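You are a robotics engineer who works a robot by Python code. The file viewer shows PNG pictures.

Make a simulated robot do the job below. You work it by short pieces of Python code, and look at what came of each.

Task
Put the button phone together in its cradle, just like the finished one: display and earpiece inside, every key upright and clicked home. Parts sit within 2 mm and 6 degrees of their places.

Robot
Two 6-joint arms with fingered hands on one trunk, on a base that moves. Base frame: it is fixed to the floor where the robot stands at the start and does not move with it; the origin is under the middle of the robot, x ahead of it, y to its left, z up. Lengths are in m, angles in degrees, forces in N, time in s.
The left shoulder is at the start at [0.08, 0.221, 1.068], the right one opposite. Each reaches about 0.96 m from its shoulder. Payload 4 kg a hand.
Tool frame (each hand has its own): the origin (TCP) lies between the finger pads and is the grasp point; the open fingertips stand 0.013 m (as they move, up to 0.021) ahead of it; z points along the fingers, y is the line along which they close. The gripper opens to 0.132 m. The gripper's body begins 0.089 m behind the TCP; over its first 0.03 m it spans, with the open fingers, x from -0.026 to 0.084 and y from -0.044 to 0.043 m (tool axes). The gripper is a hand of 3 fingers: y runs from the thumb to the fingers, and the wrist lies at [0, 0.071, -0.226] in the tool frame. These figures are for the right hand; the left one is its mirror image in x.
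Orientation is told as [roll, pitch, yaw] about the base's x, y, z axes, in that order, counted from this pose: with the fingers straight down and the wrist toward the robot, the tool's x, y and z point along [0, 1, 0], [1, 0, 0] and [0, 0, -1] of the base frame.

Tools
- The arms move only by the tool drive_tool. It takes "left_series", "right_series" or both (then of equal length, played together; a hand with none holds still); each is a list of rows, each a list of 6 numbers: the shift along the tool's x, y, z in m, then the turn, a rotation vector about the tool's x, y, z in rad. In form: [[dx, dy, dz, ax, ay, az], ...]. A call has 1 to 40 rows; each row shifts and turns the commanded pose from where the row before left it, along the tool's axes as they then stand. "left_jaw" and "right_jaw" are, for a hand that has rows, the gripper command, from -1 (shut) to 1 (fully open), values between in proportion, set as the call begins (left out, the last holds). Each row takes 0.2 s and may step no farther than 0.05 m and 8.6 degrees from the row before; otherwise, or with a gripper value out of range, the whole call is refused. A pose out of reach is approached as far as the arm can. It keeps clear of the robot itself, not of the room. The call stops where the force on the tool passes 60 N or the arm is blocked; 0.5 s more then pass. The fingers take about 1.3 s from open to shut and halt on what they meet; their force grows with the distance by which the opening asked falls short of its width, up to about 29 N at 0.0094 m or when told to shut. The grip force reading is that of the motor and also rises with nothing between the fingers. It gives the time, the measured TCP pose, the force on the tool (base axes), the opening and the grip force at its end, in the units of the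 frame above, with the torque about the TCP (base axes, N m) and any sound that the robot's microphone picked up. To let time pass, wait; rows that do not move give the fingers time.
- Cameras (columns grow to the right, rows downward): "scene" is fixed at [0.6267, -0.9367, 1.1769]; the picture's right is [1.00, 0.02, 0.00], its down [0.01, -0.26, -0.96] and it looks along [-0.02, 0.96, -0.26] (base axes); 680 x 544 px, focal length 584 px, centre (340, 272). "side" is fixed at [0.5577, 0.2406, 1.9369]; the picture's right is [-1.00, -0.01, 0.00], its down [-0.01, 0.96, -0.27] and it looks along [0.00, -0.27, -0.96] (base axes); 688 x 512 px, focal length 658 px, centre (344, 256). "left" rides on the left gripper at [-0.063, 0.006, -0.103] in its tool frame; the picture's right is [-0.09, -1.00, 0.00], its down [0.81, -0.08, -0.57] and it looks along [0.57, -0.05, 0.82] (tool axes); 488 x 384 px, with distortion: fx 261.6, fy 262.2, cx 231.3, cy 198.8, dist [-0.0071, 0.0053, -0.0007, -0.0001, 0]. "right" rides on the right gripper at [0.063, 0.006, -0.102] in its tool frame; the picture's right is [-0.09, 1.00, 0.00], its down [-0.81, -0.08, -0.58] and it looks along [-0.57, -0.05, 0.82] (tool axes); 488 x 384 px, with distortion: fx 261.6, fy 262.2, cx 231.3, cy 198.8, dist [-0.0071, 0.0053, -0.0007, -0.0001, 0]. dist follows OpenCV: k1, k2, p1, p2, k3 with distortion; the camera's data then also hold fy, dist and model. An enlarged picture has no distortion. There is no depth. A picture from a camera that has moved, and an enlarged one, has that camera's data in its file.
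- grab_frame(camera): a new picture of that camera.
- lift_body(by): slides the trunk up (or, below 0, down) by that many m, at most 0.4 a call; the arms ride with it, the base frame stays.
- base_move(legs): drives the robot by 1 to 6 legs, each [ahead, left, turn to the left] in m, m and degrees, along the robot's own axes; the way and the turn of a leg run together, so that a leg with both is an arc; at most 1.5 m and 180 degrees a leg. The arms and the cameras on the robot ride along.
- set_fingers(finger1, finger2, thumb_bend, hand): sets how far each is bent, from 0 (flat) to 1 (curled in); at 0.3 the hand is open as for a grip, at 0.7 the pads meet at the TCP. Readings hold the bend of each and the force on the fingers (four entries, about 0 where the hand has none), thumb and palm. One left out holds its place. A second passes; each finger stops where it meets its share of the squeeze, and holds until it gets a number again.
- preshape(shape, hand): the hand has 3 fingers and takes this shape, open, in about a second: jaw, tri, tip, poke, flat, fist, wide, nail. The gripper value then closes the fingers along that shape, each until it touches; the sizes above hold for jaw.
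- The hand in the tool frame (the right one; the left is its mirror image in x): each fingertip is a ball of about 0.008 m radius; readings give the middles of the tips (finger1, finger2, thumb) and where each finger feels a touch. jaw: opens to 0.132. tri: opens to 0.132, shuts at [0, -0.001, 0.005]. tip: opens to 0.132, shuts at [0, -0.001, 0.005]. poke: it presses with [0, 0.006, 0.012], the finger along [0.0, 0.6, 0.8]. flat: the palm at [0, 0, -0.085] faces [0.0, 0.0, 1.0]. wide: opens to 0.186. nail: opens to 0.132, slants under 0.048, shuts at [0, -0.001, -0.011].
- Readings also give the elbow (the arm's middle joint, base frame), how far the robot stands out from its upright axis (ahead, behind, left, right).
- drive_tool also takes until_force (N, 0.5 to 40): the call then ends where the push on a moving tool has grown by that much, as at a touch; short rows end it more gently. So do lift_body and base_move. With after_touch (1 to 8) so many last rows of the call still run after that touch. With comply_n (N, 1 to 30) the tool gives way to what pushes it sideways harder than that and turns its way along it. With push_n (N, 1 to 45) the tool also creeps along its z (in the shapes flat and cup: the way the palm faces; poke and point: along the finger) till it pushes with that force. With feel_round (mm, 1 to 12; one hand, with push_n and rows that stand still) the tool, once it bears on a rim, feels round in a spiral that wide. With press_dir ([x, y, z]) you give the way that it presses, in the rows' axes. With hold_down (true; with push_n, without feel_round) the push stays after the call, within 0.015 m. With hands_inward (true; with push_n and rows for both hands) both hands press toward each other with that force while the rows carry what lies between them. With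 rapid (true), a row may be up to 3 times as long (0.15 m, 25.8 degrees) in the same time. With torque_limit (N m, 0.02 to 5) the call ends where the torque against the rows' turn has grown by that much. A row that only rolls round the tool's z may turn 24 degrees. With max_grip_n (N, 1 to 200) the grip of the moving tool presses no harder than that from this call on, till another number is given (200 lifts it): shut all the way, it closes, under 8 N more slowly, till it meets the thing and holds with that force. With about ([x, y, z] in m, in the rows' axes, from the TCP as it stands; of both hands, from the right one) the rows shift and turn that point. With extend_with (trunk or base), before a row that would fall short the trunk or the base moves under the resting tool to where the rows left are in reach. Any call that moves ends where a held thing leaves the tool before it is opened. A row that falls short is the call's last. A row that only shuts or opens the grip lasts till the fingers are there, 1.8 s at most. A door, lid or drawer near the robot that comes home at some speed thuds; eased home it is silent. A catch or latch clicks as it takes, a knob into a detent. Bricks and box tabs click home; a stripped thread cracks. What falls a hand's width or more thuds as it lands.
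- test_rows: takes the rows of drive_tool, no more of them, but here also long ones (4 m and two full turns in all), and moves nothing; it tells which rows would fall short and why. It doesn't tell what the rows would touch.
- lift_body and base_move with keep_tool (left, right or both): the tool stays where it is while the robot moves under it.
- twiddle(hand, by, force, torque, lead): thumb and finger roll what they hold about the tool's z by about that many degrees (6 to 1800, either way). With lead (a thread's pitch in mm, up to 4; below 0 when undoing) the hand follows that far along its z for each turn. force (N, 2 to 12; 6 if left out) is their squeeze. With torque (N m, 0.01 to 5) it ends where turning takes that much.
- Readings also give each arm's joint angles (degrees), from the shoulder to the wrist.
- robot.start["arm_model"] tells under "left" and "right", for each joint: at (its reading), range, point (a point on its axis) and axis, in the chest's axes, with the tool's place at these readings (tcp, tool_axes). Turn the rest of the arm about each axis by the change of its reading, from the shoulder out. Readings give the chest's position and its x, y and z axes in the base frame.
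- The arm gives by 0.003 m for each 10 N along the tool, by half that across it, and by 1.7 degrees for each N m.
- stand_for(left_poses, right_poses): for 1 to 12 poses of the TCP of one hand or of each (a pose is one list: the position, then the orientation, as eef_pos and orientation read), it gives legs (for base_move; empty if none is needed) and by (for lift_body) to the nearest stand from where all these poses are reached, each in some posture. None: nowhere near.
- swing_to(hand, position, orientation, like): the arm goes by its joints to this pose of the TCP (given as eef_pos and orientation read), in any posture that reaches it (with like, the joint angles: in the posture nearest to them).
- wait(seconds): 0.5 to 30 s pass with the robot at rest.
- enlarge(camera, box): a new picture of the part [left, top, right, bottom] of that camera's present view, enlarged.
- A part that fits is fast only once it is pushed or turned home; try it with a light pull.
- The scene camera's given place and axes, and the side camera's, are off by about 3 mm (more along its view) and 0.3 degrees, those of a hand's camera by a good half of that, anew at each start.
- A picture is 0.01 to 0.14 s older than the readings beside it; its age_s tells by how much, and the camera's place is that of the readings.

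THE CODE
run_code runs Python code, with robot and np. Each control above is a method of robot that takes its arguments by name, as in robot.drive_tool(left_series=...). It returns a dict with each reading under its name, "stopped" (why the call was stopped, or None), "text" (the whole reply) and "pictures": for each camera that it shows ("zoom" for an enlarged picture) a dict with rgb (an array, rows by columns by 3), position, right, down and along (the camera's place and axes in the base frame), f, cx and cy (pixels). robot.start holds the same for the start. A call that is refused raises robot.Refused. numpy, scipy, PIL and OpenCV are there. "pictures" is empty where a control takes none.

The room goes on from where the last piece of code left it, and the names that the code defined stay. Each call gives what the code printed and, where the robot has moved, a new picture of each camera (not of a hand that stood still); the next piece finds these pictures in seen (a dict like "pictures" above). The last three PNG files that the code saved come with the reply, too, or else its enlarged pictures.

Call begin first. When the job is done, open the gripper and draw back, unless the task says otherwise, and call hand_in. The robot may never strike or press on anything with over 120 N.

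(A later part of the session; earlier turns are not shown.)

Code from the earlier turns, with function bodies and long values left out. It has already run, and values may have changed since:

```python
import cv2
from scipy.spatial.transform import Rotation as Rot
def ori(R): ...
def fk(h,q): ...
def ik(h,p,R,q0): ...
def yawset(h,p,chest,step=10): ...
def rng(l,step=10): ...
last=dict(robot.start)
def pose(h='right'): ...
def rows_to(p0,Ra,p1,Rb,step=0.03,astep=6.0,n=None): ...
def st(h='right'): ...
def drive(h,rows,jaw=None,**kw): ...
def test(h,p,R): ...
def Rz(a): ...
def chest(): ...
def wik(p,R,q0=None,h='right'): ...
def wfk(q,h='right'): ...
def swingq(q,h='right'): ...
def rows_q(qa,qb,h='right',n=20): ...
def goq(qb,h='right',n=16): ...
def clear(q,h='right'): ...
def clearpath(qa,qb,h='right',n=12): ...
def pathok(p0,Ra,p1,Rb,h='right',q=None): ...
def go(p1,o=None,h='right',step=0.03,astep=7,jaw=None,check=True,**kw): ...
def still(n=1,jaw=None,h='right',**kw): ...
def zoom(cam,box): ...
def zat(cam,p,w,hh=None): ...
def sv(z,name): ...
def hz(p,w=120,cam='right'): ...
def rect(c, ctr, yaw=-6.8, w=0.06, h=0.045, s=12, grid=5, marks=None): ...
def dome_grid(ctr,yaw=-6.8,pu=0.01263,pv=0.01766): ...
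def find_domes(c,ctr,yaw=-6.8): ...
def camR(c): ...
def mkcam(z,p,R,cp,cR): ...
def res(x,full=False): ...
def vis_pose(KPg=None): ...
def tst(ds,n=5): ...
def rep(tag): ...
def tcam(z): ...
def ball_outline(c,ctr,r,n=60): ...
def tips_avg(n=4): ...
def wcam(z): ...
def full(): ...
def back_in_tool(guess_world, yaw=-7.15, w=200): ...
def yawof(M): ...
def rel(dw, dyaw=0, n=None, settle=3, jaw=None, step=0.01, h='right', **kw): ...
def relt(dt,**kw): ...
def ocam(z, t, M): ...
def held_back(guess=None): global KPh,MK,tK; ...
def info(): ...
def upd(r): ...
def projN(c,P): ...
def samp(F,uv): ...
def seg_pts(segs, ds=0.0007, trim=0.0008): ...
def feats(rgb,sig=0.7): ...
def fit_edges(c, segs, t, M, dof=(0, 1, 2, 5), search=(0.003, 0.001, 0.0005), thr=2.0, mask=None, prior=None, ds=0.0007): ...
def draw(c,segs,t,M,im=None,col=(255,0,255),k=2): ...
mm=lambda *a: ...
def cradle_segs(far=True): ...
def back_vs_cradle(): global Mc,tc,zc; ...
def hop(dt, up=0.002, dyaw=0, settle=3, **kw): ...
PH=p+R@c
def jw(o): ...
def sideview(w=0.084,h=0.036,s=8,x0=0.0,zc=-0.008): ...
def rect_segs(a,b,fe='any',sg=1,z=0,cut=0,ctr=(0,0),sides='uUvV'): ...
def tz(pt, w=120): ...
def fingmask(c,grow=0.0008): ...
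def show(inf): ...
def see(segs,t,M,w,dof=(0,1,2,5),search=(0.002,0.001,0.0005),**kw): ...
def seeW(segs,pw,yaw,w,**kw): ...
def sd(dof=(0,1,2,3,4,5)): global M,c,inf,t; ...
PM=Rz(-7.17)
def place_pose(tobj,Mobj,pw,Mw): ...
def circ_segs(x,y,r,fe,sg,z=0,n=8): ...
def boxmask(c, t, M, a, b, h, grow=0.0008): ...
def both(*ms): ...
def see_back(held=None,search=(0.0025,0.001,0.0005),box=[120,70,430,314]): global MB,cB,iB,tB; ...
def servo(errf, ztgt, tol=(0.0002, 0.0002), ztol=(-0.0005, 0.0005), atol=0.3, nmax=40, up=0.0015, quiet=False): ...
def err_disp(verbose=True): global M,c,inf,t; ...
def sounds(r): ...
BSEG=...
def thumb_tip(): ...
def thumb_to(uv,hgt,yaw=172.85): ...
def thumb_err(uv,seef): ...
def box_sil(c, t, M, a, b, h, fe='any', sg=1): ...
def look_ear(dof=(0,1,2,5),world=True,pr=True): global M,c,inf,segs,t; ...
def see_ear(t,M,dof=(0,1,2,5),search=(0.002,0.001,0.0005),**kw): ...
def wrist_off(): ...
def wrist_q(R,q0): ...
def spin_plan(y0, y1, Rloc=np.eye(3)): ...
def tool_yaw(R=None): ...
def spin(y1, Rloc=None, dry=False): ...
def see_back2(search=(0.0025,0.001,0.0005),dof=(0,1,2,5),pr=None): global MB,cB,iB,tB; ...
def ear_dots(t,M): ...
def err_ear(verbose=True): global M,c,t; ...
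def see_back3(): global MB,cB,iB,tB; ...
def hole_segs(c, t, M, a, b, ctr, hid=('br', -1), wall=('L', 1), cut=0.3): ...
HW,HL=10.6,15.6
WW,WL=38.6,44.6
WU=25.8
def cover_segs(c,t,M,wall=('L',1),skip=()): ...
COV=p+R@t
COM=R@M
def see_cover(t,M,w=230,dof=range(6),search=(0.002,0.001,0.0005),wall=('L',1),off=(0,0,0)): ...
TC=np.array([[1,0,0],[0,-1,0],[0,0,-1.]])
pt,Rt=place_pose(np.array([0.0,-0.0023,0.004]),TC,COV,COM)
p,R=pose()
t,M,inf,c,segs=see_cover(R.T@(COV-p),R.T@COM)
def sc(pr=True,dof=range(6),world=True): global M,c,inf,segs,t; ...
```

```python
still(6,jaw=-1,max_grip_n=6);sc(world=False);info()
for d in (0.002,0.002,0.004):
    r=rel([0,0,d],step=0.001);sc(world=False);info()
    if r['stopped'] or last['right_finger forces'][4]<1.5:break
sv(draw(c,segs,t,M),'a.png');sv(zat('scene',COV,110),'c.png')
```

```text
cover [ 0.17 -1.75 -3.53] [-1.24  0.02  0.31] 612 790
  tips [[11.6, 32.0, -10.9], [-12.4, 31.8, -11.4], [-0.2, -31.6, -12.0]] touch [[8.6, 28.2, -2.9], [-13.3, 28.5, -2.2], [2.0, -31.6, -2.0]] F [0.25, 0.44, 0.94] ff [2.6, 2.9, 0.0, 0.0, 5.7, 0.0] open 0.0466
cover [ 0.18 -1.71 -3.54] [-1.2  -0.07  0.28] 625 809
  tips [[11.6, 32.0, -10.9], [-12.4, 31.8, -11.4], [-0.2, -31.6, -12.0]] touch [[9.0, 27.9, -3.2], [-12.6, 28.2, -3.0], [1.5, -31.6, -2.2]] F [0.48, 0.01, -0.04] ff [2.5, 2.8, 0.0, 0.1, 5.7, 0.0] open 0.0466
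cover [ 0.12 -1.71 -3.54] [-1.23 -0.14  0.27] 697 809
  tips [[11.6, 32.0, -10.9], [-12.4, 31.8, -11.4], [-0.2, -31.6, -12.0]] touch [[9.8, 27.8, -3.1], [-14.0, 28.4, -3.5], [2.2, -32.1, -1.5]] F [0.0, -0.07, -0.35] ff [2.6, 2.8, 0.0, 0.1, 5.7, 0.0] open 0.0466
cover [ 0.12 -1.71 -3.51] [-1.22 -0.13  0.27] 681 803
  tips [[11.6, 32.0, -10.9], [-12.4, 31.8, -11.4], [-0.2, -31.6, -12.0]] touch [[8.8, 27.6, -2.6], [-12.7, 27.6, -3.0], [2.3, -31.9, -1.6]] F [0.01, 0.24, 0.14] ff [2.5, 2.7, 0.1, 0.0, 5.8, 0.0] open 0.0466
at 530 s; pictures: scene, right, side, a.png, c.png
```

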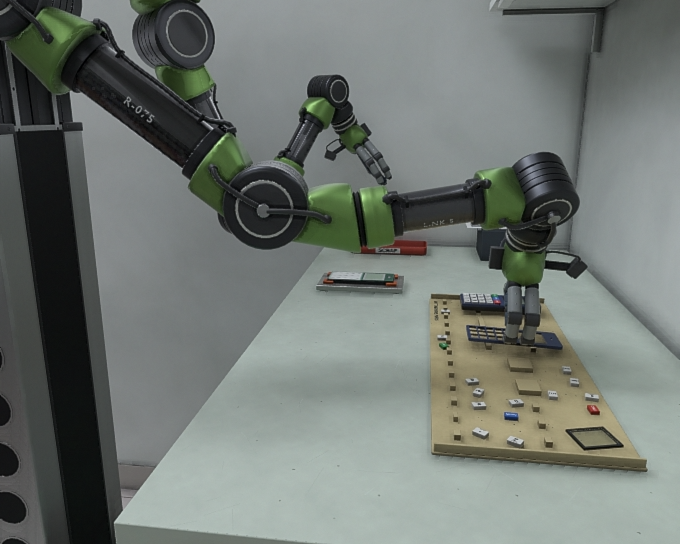

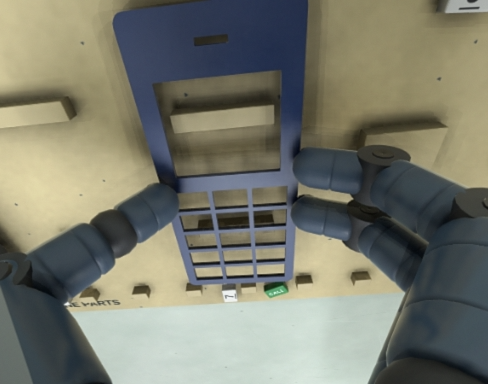

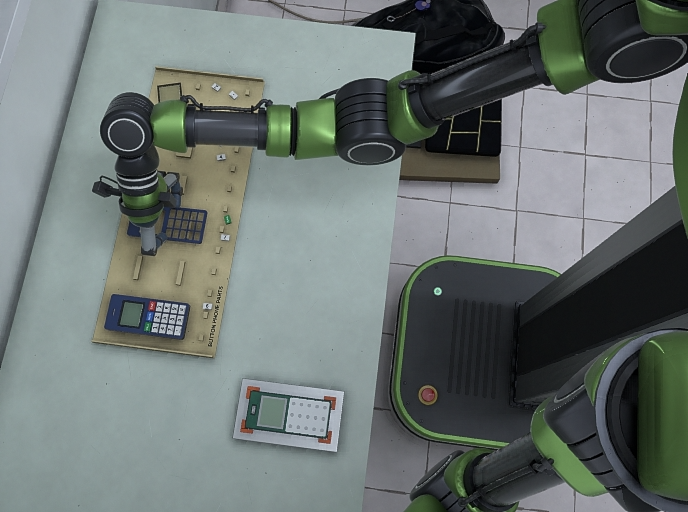

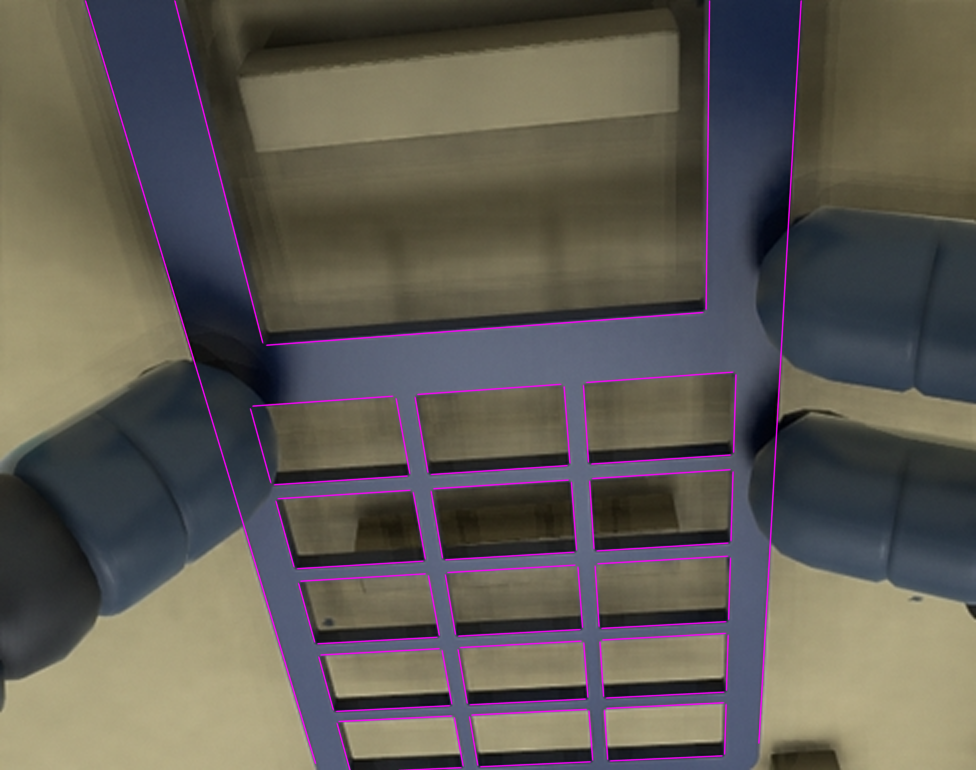

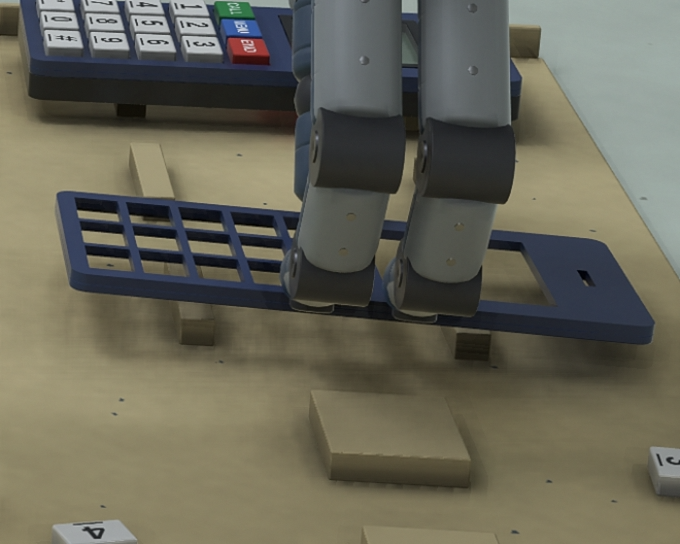

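```python
tC,MC=t.copy(),M.copy()
rel([0,0,0.03],step=0.005)
pt,Rt=place_pose(tC,MC,PH+PM@[0,0,0.03],PM);go([0.76,0.05,0.90],Rt,step=0.02);go(pt,Rt,step=0.02)
pt,Rt=place_pose(tC,MC,PH+PM@[0,0,0.012],PM);go(pt,Rt,step=0.005);still(3)
def thru_mask(c,t,M,m=0.6):
    o=M.T@(c['position']-t)
    def f(Pw,uv):
        d=(Pw-t)@M-o;ids=[]
        for z in (0,-0.0024):
            q=(o+d*((z-o[2])/d[:,2])[:,None])*1000;i=np.clip(np.round((q[:,0]+31.25)/12.6),-2,2);j=np.clip(np.round(q[:,1]/17.6),-1,1)
            k=np.where((np.abs(q[:,0]+31.25-12.6*i)<HW/2-m)&(np.abs(q[:,1]-17.6*j)<HL/2-m),10+i*3+j,0)
            k=np.where((np.abs(q[:,0]-WU)<WW/2-m)&(np.abs(q[:,1])<WL/2-m),50,k);ids.append(k)
        return (ids[0]>0)&(ids[0]==ids[1])
    return f
BSEG3=BSEG[:120]+rect_segs(35.5,42.45,'gr',1,cut=1,ctr=(25.8,0.06),z=-0.4)
def err_cov(verbose=True):
    global t,M,c,inf,segs,tB,MB,iB
    c=tcam(zoom('right',[115,50,415,286]));segs=cover_segs(c,tC,MC,wall=('L',1))
    t,M,inf=fit_edges(c,segs,tC,MC,dof=(0,1,5),search=(0.0007,0.0005),mask=fingmask(c,0.0015),ds=0.001)
    p,R=pose();tB,MB,iB=fit_edges(c,BSEG3,R.T@(PH-p),R.T@PM,search=(0.002,0.001,0.0005),mask=both(fingmask(c,0.0015),thru_mask(c,t,M)))
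    e=MB.T@(t-tB)-[0,0,0.0022];ang=np.degrees(Rot.from_matrix(MB.T@M).as_rotvec())
    if verbose:print('err',(e*1000).round(2),ang.round(2),'fit',inf['inl'],inf['n'],iB['inl'],iB['n'],'held',(t*1000).round(2),last.get('right_mean force'))
    return e,ang
sc(world=False);tC,MC=t.copy(),M.copy()
e,ang=err_cov();sv(draw(c,BSEG3,tB,MB),'a.png')
```

```text
cover [ 0.18 -1.77 -3.39] [-1.33 -0.03  0.27] 662 734
err [ 1.48  1.3  11.24] [-0.23  0.27  0.01] fit 605 681 253 263 held [ 0.19 -1.76 -3.39] [-0.28, -0.41, -0.43]
at 539 s; pictures: scene, right, side, a.png
```

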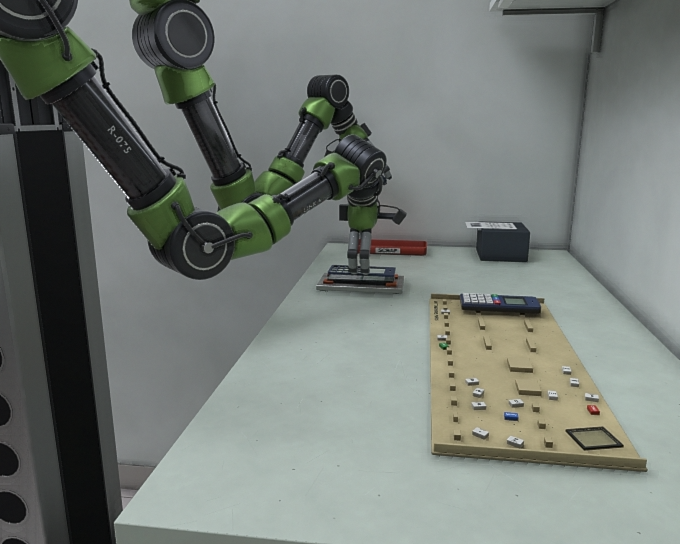

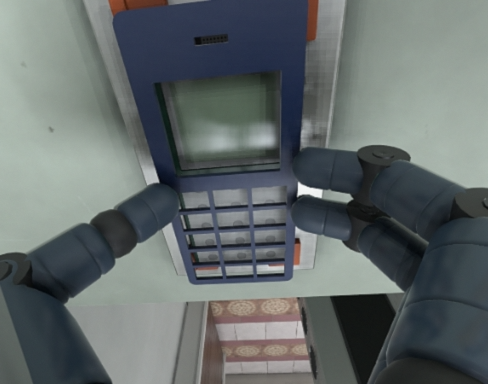

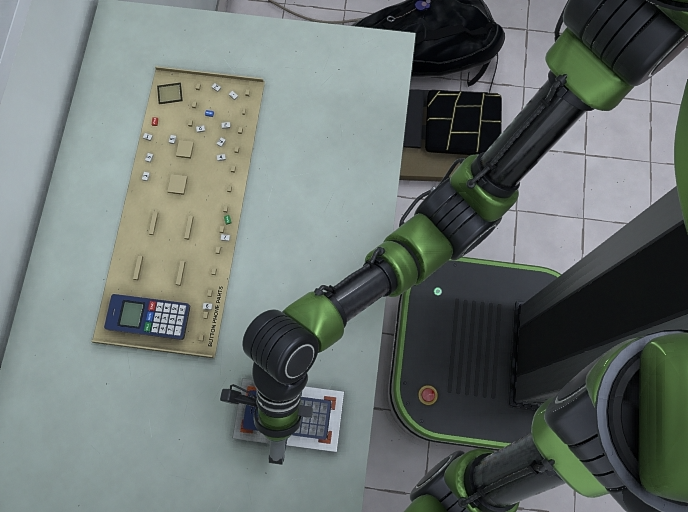

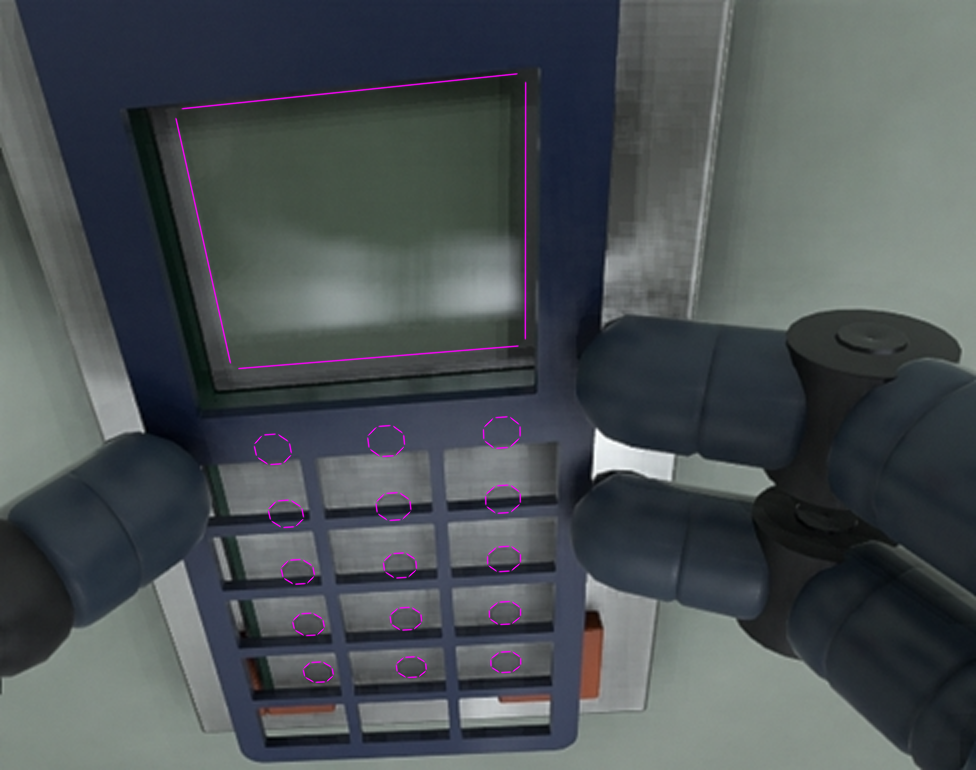

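```python
p,R=pose();Rn=R@MB@M.T
drive('right',rows_to(p,R,p-R@MB@(e-[0,0,0.004]),Rn,step=0.003)+[[0]*6]*3);e,ang=err_cov()
ok=servo(err_cov,0.003,tol=(0.0003,0.0003),ztol=(-0.0007,0.001),atol=0.15,quiet=True)
e,ang=err_cov()
r=rel([0,0,-0.005],step=0.0006,settle=0,until_force=3);print(sounds(r));r=still(3);print(sounds(r));e,ang=err_cov();info()
sv(cv2.resize(zat('scene',PH,100)['rgb'][150:400],None,fx=2,fy=2,interpolation=cv2.INTER_CUBIC),'c.png')
```

```text
err [ 0.66 -1.09  4.15] [-0.03 -0.13 -0.09] fit 670 729 241 249 held [ 0.22 -1.74 -3.39] [-0.25, 0.08, 0.04]
aligned after 3 [-0.1, -0.25, 3.94, -0.15]
err [-0.12 -0.24  3.91] [-0.03 -0.13 -0.17] fit 680 728 176 196 held [ 0.22 -1.73 -3.39] [-0.18, -0.1, -0.1]
STOPPED stopped in row 9 (right hand): the force on the tool changed by as much as was asked; the commanded pose now lies on the row's line, as far along as the tool got
["stopped in row 9 (right hand): the force on the tool changed by as much as was asked; the commanded pose now lies on the row's line, as far along as the tool got"]
[]
err [0.13 0.11 0.49] [-0.03 -0.03  0.07] fit 666 740 336 363 held [ 0.2  -1.7  -3.39] [0.2, 0.0, 0.18]
  tips [[11.6, 32.0, -10.9], [-12.4, 31.8, -11.4], [-0.2, -31.6, -12.0]] touch [[10.4, 27.6, -2.5], [-13.1, 27.2, -2.5], [2.1, -32.0, -1.8]] F [0.2, 0.0, 0.18] ff [2.3, 3.2, 0.0, 0.0, 5.7, 0.0] open 0.0467
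at 548 s; pictures: scene, right, side, c.png
```

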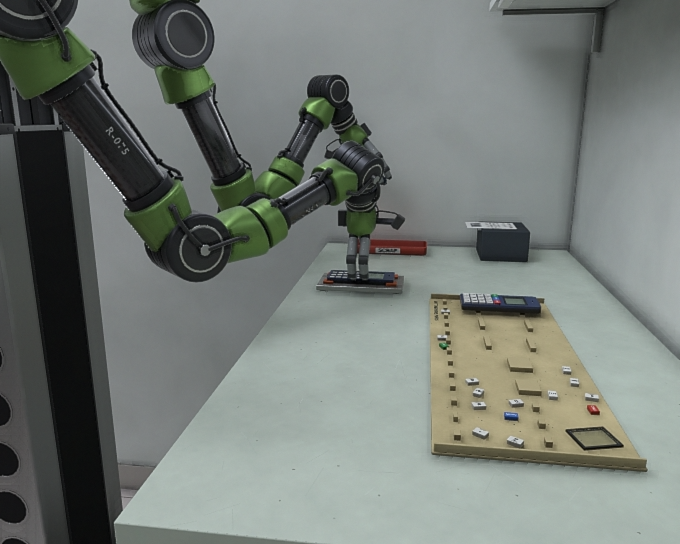

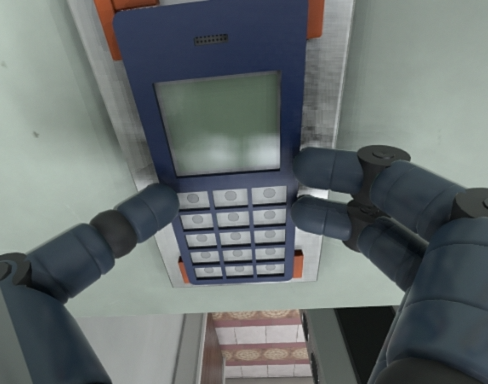

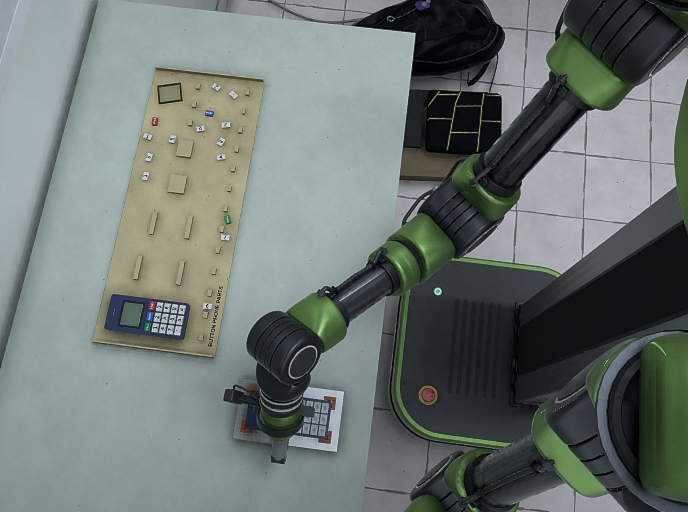

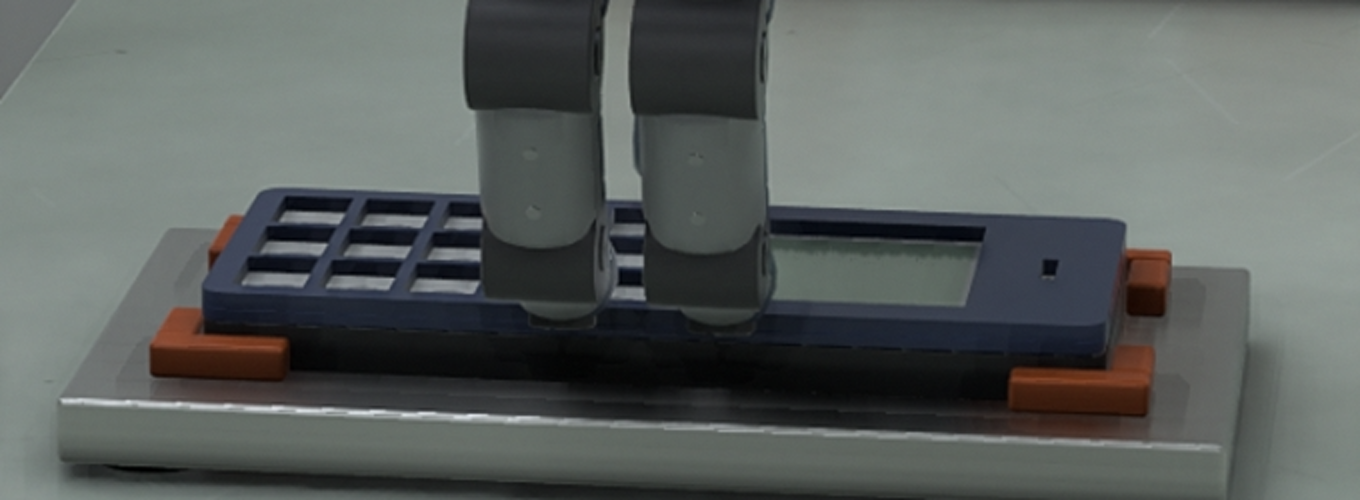

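```python
r=rel([0,0,-0.007],step=0.0006,settle=0,until_force=9);print(sounds(r),r['right_force']);r=still(3);print(sounds(r));sc(world=False);tC,MC=t.copy(),M.copy();e,ang=err_cov();info()
sv(cv2.resize(zat('scene',PH,100)['rgb'][150:400],None,fx=2,fy=2,interpolation=cv2.INTER_CUBIC),'c.png')
```

```text
STOPPED stopped in row 11 (right hand): the force on the tool changed by as much as was asked; the commanded pose now lies on the row's line, as far along as the tool got
['heard: snap', "stopped in row 11 (right hand): the force on the tool changed by as much as was asked; the commanded pose now lies on the row's line, as far along as the tool got"] [0.4, 0.5, 0.6]
[]
cover [ 0.29 -1.75 -3.91] [-1.2  -0.02  0.17] 685 763
err [ 0.53 -0.08  0.73] [ 0.1  -0.12 -0.  ] fit 650 724 355 378 held [ 0.31 -1.7  -3.91] [0.11, 0.25, 0.03]
  tips [[11.6, 32.0, -10.9], [-12.4, 31.8, -11.4], [-0.2, -31.6, -12.0]] touch [[9.8, 27.8, -2.7], [-12.9, 28.2, -2.4], [2.3, -31.3, -2.6]] F [0.11, 0.25, 0.03] ff [2.3, 3.5, 0.1, 0.0, 5.8, 0.0] open 0.0475
at 551 s; pictures: scene, side, c.png
```

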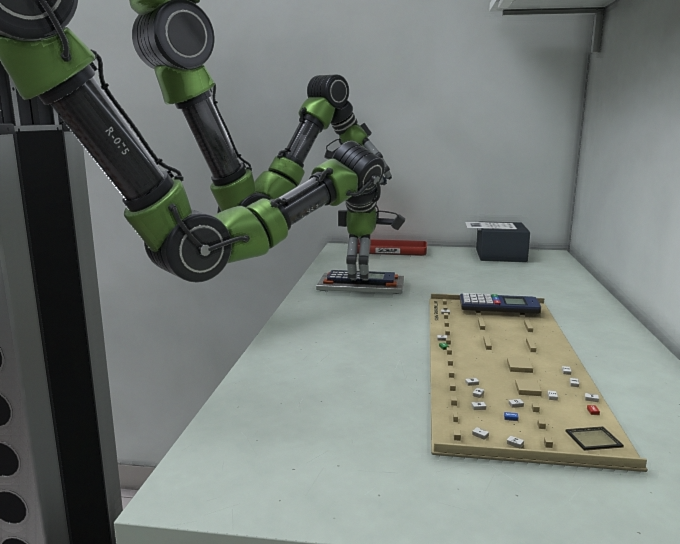

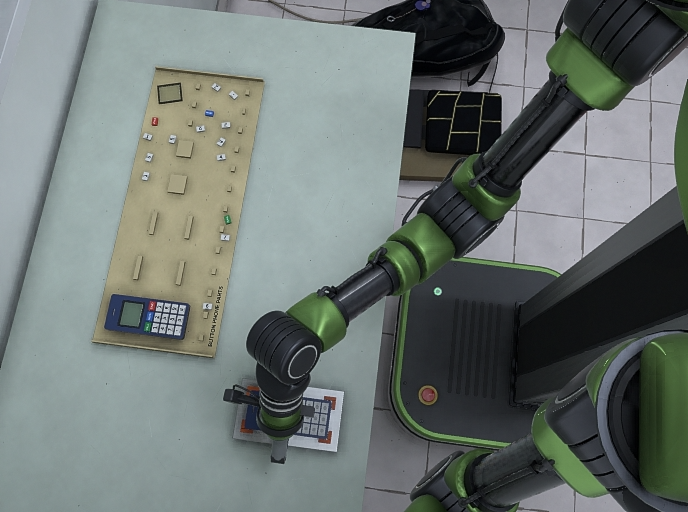

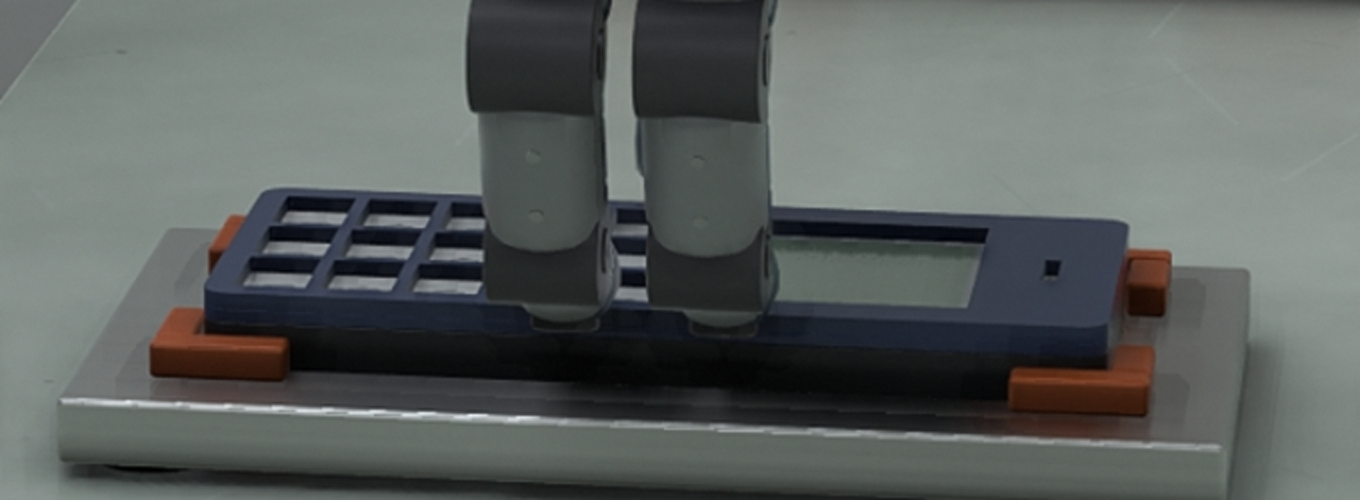

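```python
r=rel([0,0,0.0025],step=0.001,settle=6);print(sounds(r));sc(world=False);tC,MC=t.copy(),M.copy();e,ang=err_cov();info()
a=zat('scene',PH,100)['rgb'][200:380]
r=rel([0,0,-0.004],step=0.0006,settle=0,until_force=2.5);still(2)
r=still(4,jaw=jw(0.052));print(sounds(r));info()
rel([0,0,0.012],step=0.003);rel([0,0,0.025]);still(3,jaw=0.6,max_grip_n=200)
b=zat('scene',PH,100)['rgb'][200:380]
sv(cv2.resize(np.vstack([a,b]),None,fx=2,fy=2,interpolation=cv2.INTER_CUBIC),'c.png')
CV0=PH+[0,0,0.0025]
p,R=pose();c=tz(R.T@(CV0-p),230);t,M=R.T@(CV0-p),R.T@PM
segs=cover_segs(c,t,M,wall=('L',1));t,M,inf=fit_edges(c,segs,t,M,dof=(0,1,2,5),search=(0.002,0.001,0.0005));print(p+R@t,yawof(R@M),inf['inl'],inf['n'])
sv(rect(ocam(c,t,M),[0,0,0],yaw=0,w=0.14,h=0.07,s=9),'b.png')
```

```text
[]
cover [ 0.3  -2.13 -3.63] [-1.26  1.32  0.12] 711 775
err [ 0.55 -0.15  1.28] [0.04 1.22 0.13] fit 670 751 186 258 held [ 0.33 -2.08 -3.63] [-0.04, -0.24, -0.76]
  tips [[11.8, 30.6, -10.6], [-12.0, 31.4, -10.8], [0.5, -33.5, -11.8]] touch [[9.9, 27.2, -2.5], [-12.4, 26.2, -3.6], [0.6, -33.1, -1.5]] F [-0.04, -0.24, -0.76] ff [1.9, 3.1, 0.0, 0.1, 5.1, 0.1] open 0.0468
STOPPED stopped in row 6 (right hand): the force on the tool changed by as much as was asked; the commanded pose now lies on the row's line, as far along as the tool got
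[]
  tips [[12.3, 32.7, -8.7], [-12.0, 33.8, -7.8], [0.1, -35.0, -8.5]] touch [None, None, [0.4, -32.0, -2.5]] F [0.09, -0.27, 1.19] ff [0.0, 0.0, 0.0, 0.1, 1.4, 0.1] open 0.0519
[0.6501 0.2045 0.8636] -7.30136142019318 955 1067
at 561 s; pictures: scene, right, side, c.png, b.png
```

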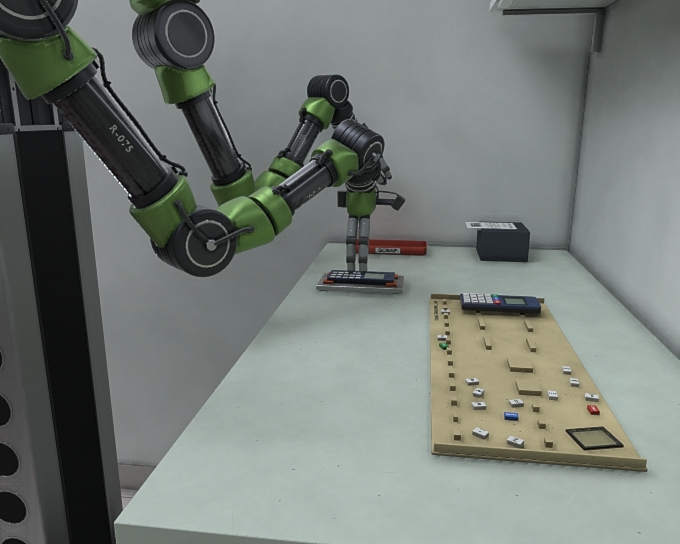

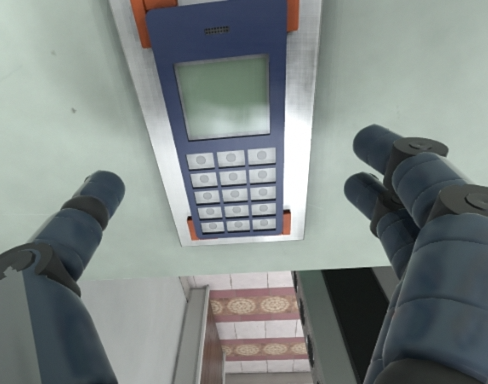

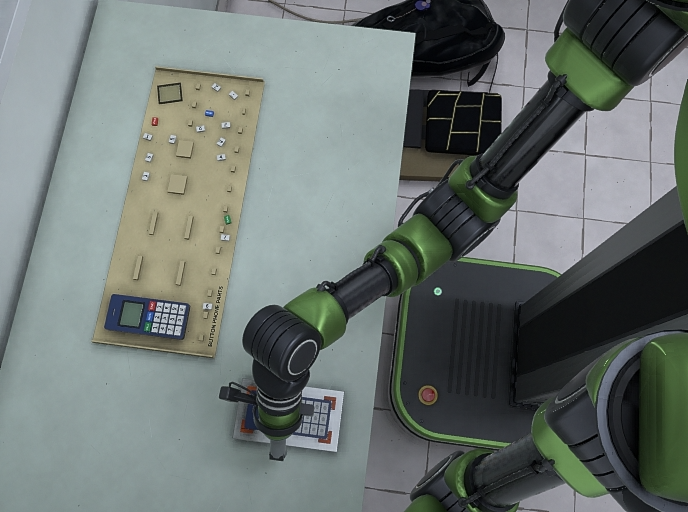

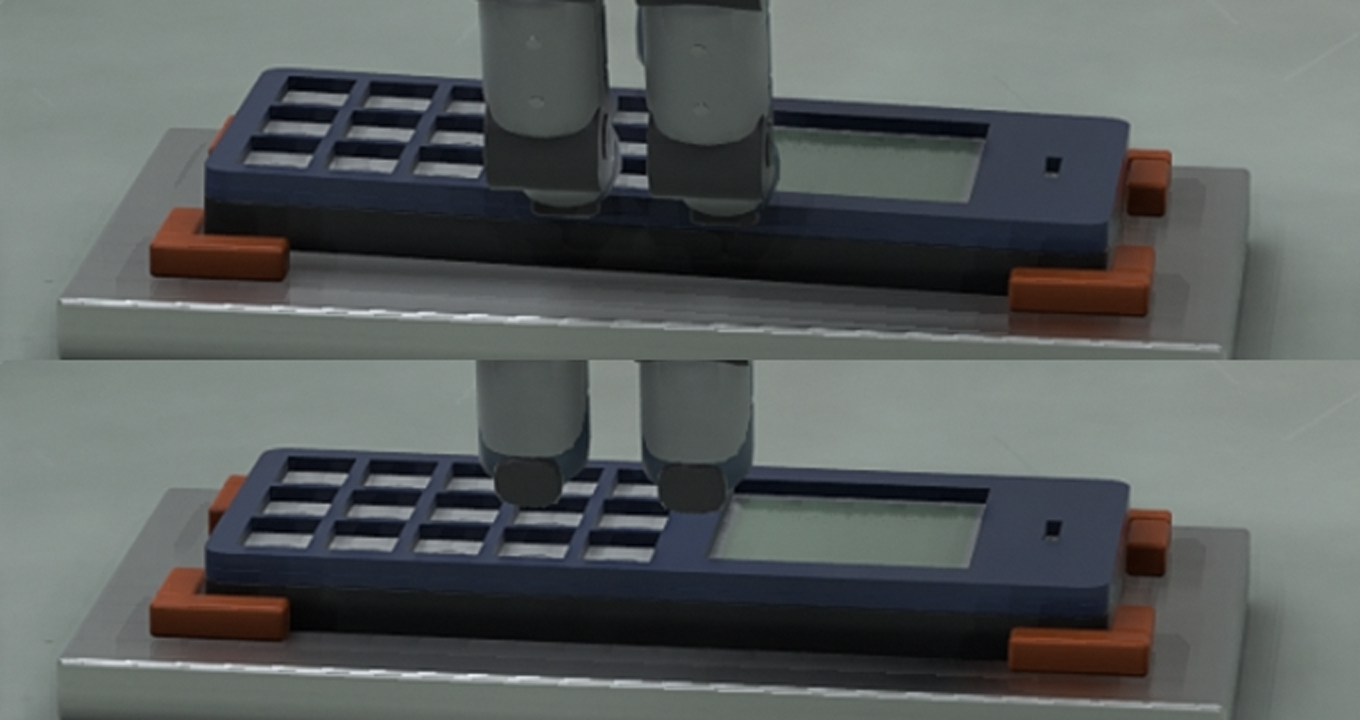

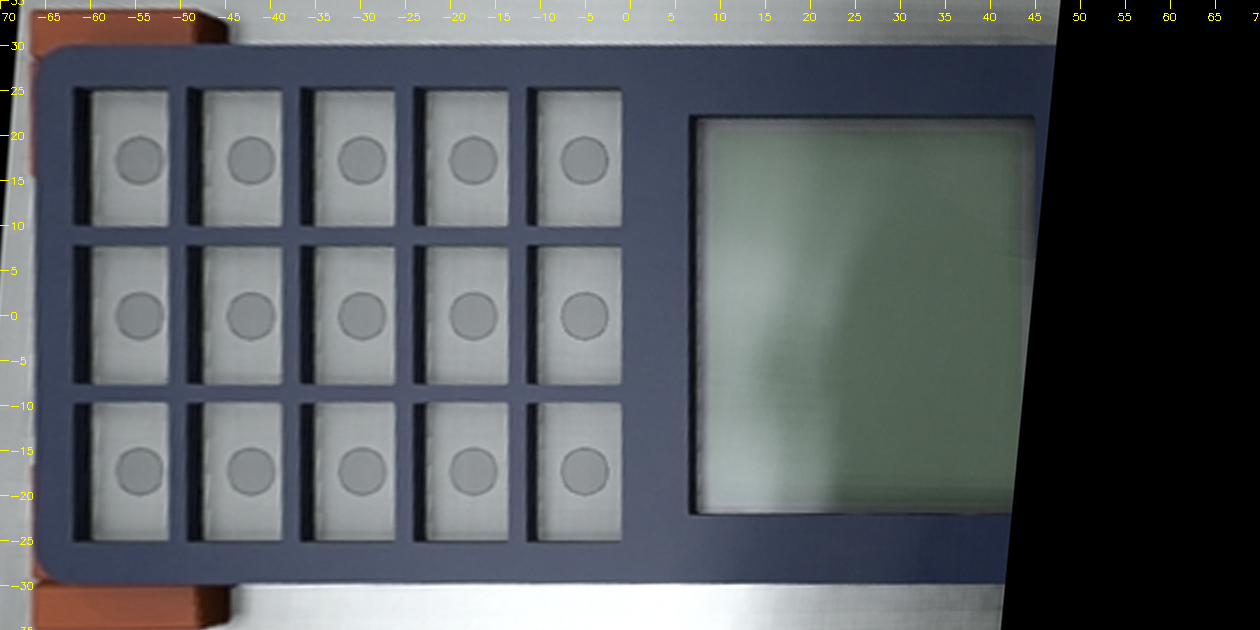

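```python
CV=p+R@t;PM=Rz(-7.22)
WIN=np.array([0.897,-0.372,0.8475])
go([0.74,0.0,0.92],250);go([0.84,-0.25,0.91],215);go(WIN+[0.002,-0.015,0.035],188);still(3);st()
z=wcam(hz(WIN,190));sv(rect(z,WIN,yaw=6,w=0.09,h=0.08,s=10),'a.png');sv(zat('scene',WIN,100),'c.png')
```

```text
t=568.7 right pos [0.8996, -0.3862, 0.8781] ori [0.1, 0.2, -172.2] F [0.4, 0.3, 0.4] open 0.1041 grip 0.1 q [10.1, 41.4, 0.0, 62.9, 17.2, -67.5, 153.6] stopped None
at 569 s; pictures: scene, right, side, a.png, c.png
```

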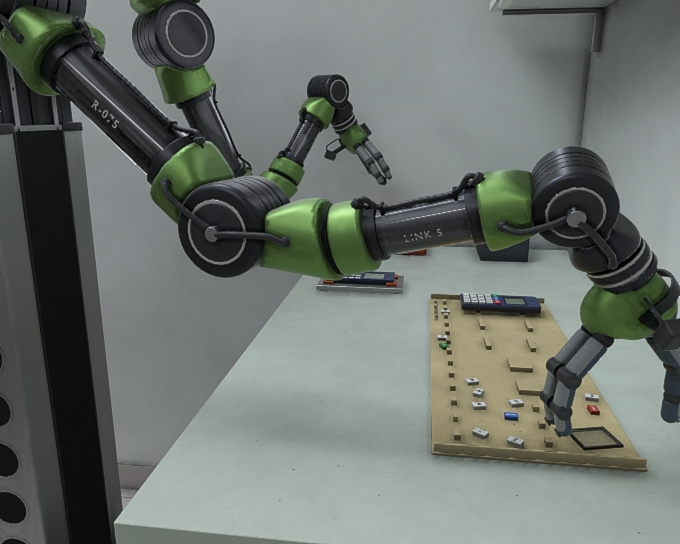

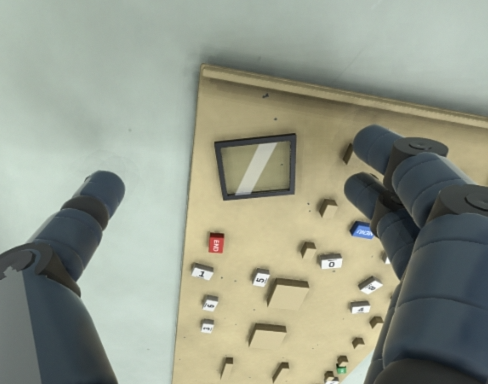

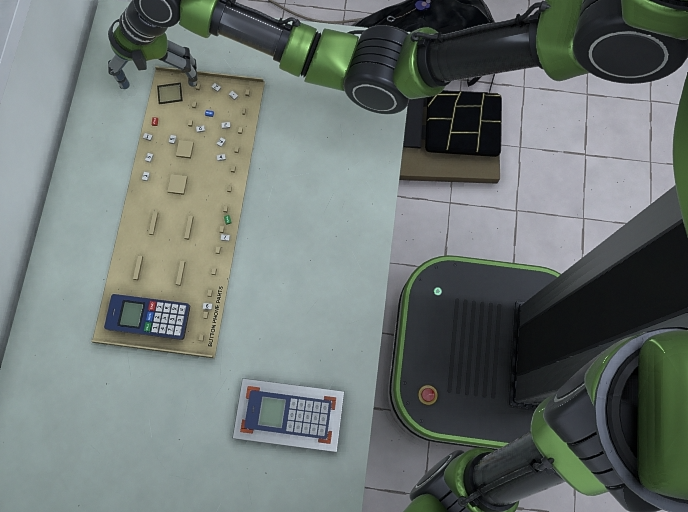

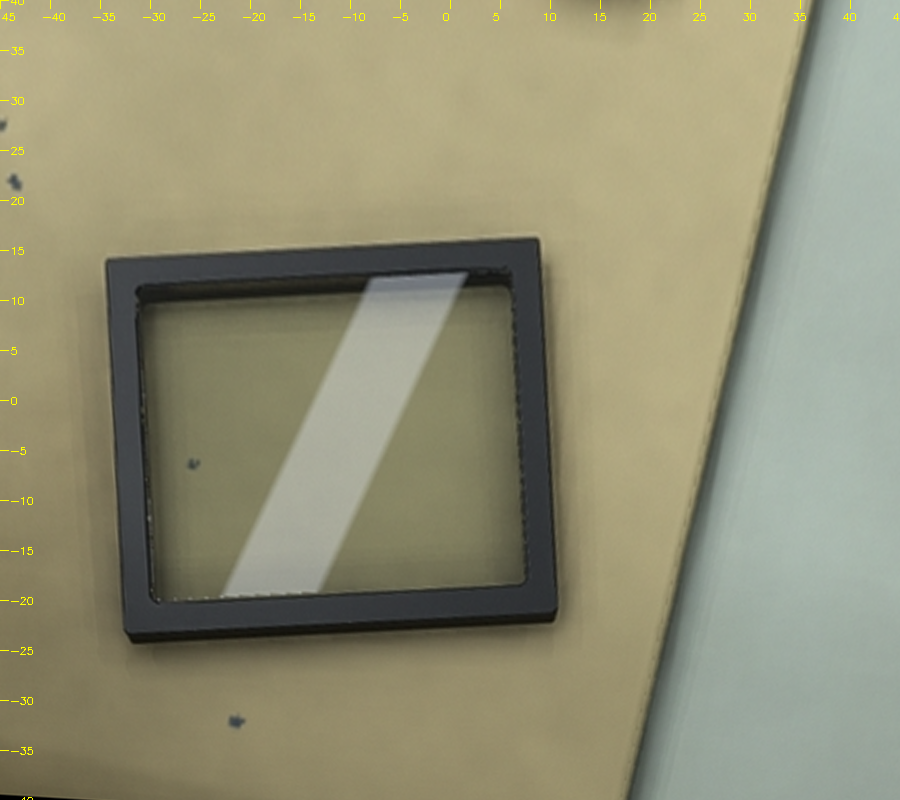

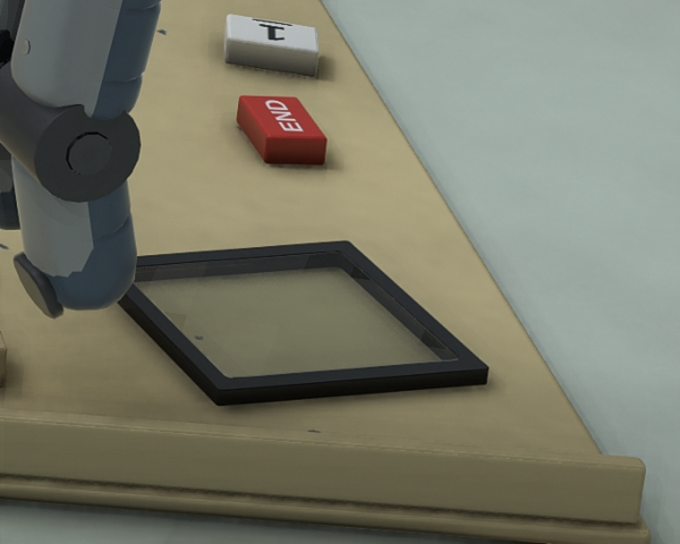

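```python
WIN=WIN+Rz(6)@[-0.0118,-0.0034,0];wy=278.9
def see_win(t,M,dof=(0,1,2,5),search=(0.002,0.001,0.0005),sil=True):
    c=tz(t,160);segs=hole_segs(c,t,M,31.7,37.8,(0,0),hid=('L',1),wall=None,cut=1.5)
    if sil: segs+=box_sil(c,t,M,37.6,43.7,2.5,'L',-1)
    t,M,inf=fit_edges(c,segs,t,M,dof=dof,search=search,mask=fingmask(c,0.001),thr=5);return t,M,inf,c,segs
def lw(world=True,dof=(0,1,2,5),pr=True,search=(0.002,0.001,0.0005)):
    global t,M,inf,c,segs
    p,R=pose()
    if world:t,M=R.T@(WIN-p),R.T@Rz(wy)
    t,M,inf,c,segs=see_win(t,M,dof=dof,search=search)
    if pr:print('win',(t*1000).round(2),np.degrees(Rot.from_matrix(TC.T@M).as_rotvec()).round(2),inf['inl'],inf['n'],(p+R@t).round(4))
lw();print(show(inf));p,R=pose();WIN=p+R@t;wy=yawof(R@M)
still(4,jaw=jw(0.036))
TC1=Rot.from_euler('x',-1,degrees=True).as_matrix()@TC
pt,Rt=place_pose(np.array([0.0,-0.0022,0.008]),TC1,WIN,Rz(wy));go(pt,Rt,step=0.008);still(3);lw()
relt(t-[0,-0.0022,0.0015],step=0.003);lw();info()
sv(draw(c,segs,t,M),'a.png')
```

```text
win [-11.45  12.71  30.82] [-0.2   0.1   1.02] 269 269 [ 0.8856 -0.3766  0.8472]
{'n': 269, 'N': 269, 'med': 0.05, 'inl': 269, 'per': {0: (-0.02, 47), 1: (0.0, 60), 2: (0.02, 60), 3: (-0.0, 51), 4: (-0.0, 51)}}
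win [-1.95 -3.23 10.79] [-1.   -0.   -0.05] 239 242 [ 0.885  -0.3758  0.8479]
win [-0.31 -1.68  1.15] [-1.   -0.   -0.04] 200 207 [ 0.8843 -0.3757  0.848 ]
  tips [[12.1, 25.8, -11.2], [-12.0, 26.3, -9.5], [0.1, -26.5, -11.0]] touch [] F [-0.07, 0.17, -0.3] ff [0.0, 0.0, 0.0, 0.0, 0.1, 0.1] open 0.0348
at 574 s; pictures: scene, right, side, a.png
```

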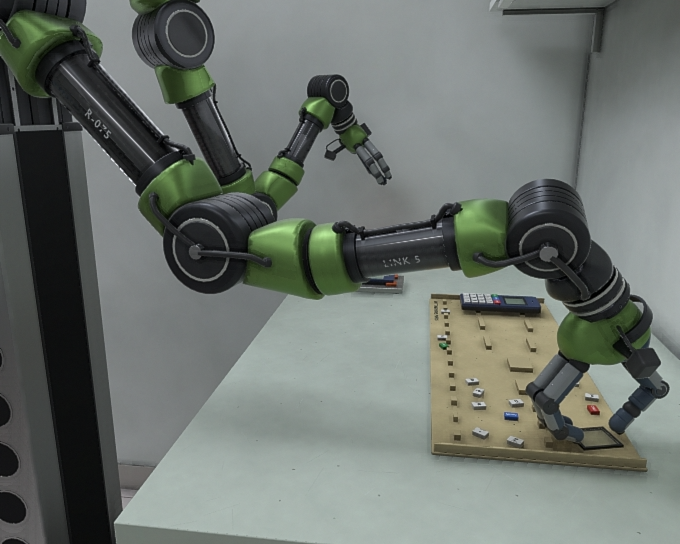

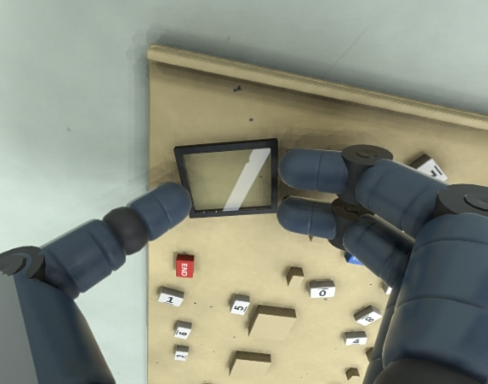

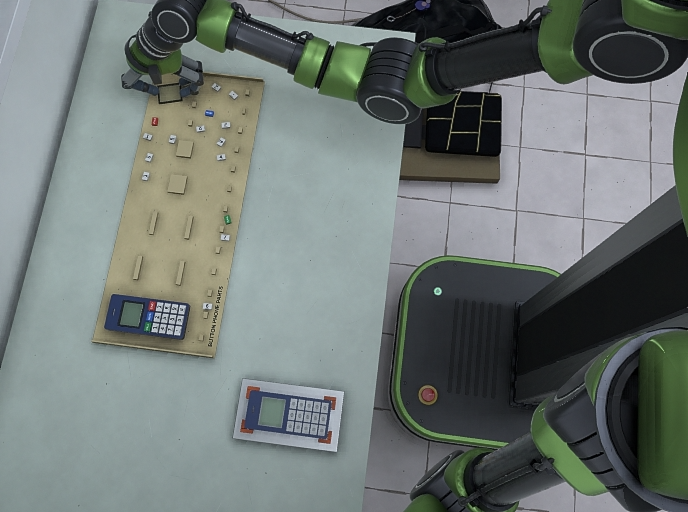

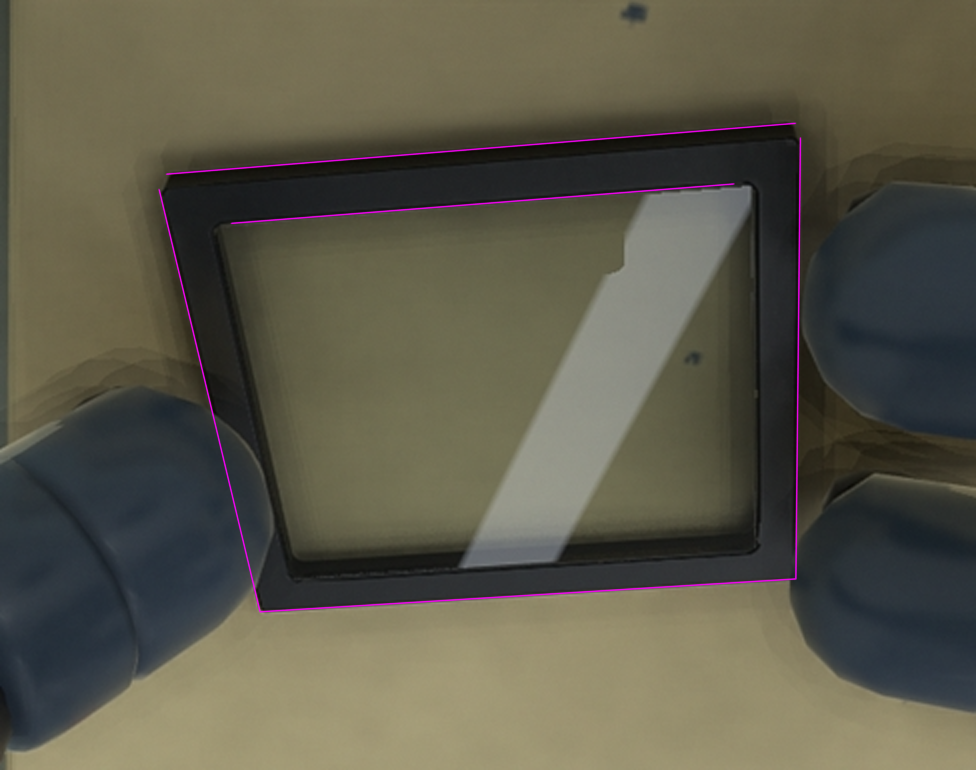

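```python
r=relt([0,-0.0004,0.0055],step=0.0006,settle=0,until_force=1.8);still(2);lw();info()
if t[2]<-0.0022:
    still(6,jaw=-1,max_grip_n=5);lw(world=False);info()
    for d in (0.002,0.003,0.004):
        r=rel([0,0,d],step=0.001);lw(world=False,dof=range(6));info()
        if r['stopped'] or last['right_finger forces'][4]<1.5:break
sv(draw(c,segs,t,M),'a.png');sv(zat('scene',WIN,100),'c.png')
```

```text
win [-0.04 -0.77 -4.43] [-1.   -0.   -0.16] 185 192 [ 0.8838 -0.3759  0.8475]
  tips [[12.1, 25.8, -11.2], [-12.0, 26.3, -9.5], [0.1, -26.5, -11.0]] touch [] F [-0.2, 0.62, 0.29] ff [0.0, 0.3, 0.1, 0.0, 0.0, 0.1] open 0.0348
win [-0.07 -1.28 -3.87] [-1.   -0.   -0.29] 179 185 [ 0.8843 -0.3757  0.8475]
  tips [[11.5, 24.6, -11.2], [-12.1, 25.2, -9.6], [0.0, -24.7, -11.2]] touch [[12.1, 20.3, -2.9], [-11.0, 19.7, -3.4], [0.6, -24.7, -2.2]] F [0.11, 0.07, 1.57] ff [2.5, 3.6, 0.0, 0.0, 6.8, 0.1] open 0.0313
win [-0.16 -1.33 -3.7 ] [-1.13 -0.02 -0.23] 178 185 [ 0.8846 -0.3752  0.8486]
  tips [[11.5, 24.6, -11.2], [-12.1, 25.2, -9.6], [0.0, -24.7, -11.2]] touch [[12.2, 19.8, -3.1], [-10.9, 19.9, -3.3], [0.6, -24.2, -1.8]] F [-0.21, 0.06, 0.2] ff [2.5, 3.3, 0.0, 0.1, 6.2, 0.0] open 0.0313
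win [-0.18 -1.33 -3.67] [-1.07  0.01 -0.27] 179 185 [ 0.8846 -0.3752  0.8534]
  tips [[11.5, 24.6, -11.2], [-12.1, 25.2, -9.6], [0.0, -24.7, -11.2]] touch [[12.3, 20.4, -2.9], [-10.7, 21.0, -3.7], [0.3, -23.5, -2.1]] F [0.17, -0.06, 0.14] ff [2.6, 3.3, 0.1, 0.1, 6.2, 0.0] open 0.0313
win [-0.24 -1.34 -3.56] [-1.02  0.11 -0.32] 180 185 [ 0.8859 -0.3749  0.8567]
  tips [[11.5, 24.6, -11.2], [-12.1, 25.2, -9.6], [0.0, -24.7, -11.2]] touch [[12.3, 20.6, -3.6], [-10.1, 19.6, -2.5], [-0.1, -22.9, -1.5]] F [0.17, -0.21, 0.0] ff [2.7, 3.3, 0.1, 0.1, 6.1, 0.0] open 0.0313
at 583 s; pictures: scene, right, side, a.png, c.png
```

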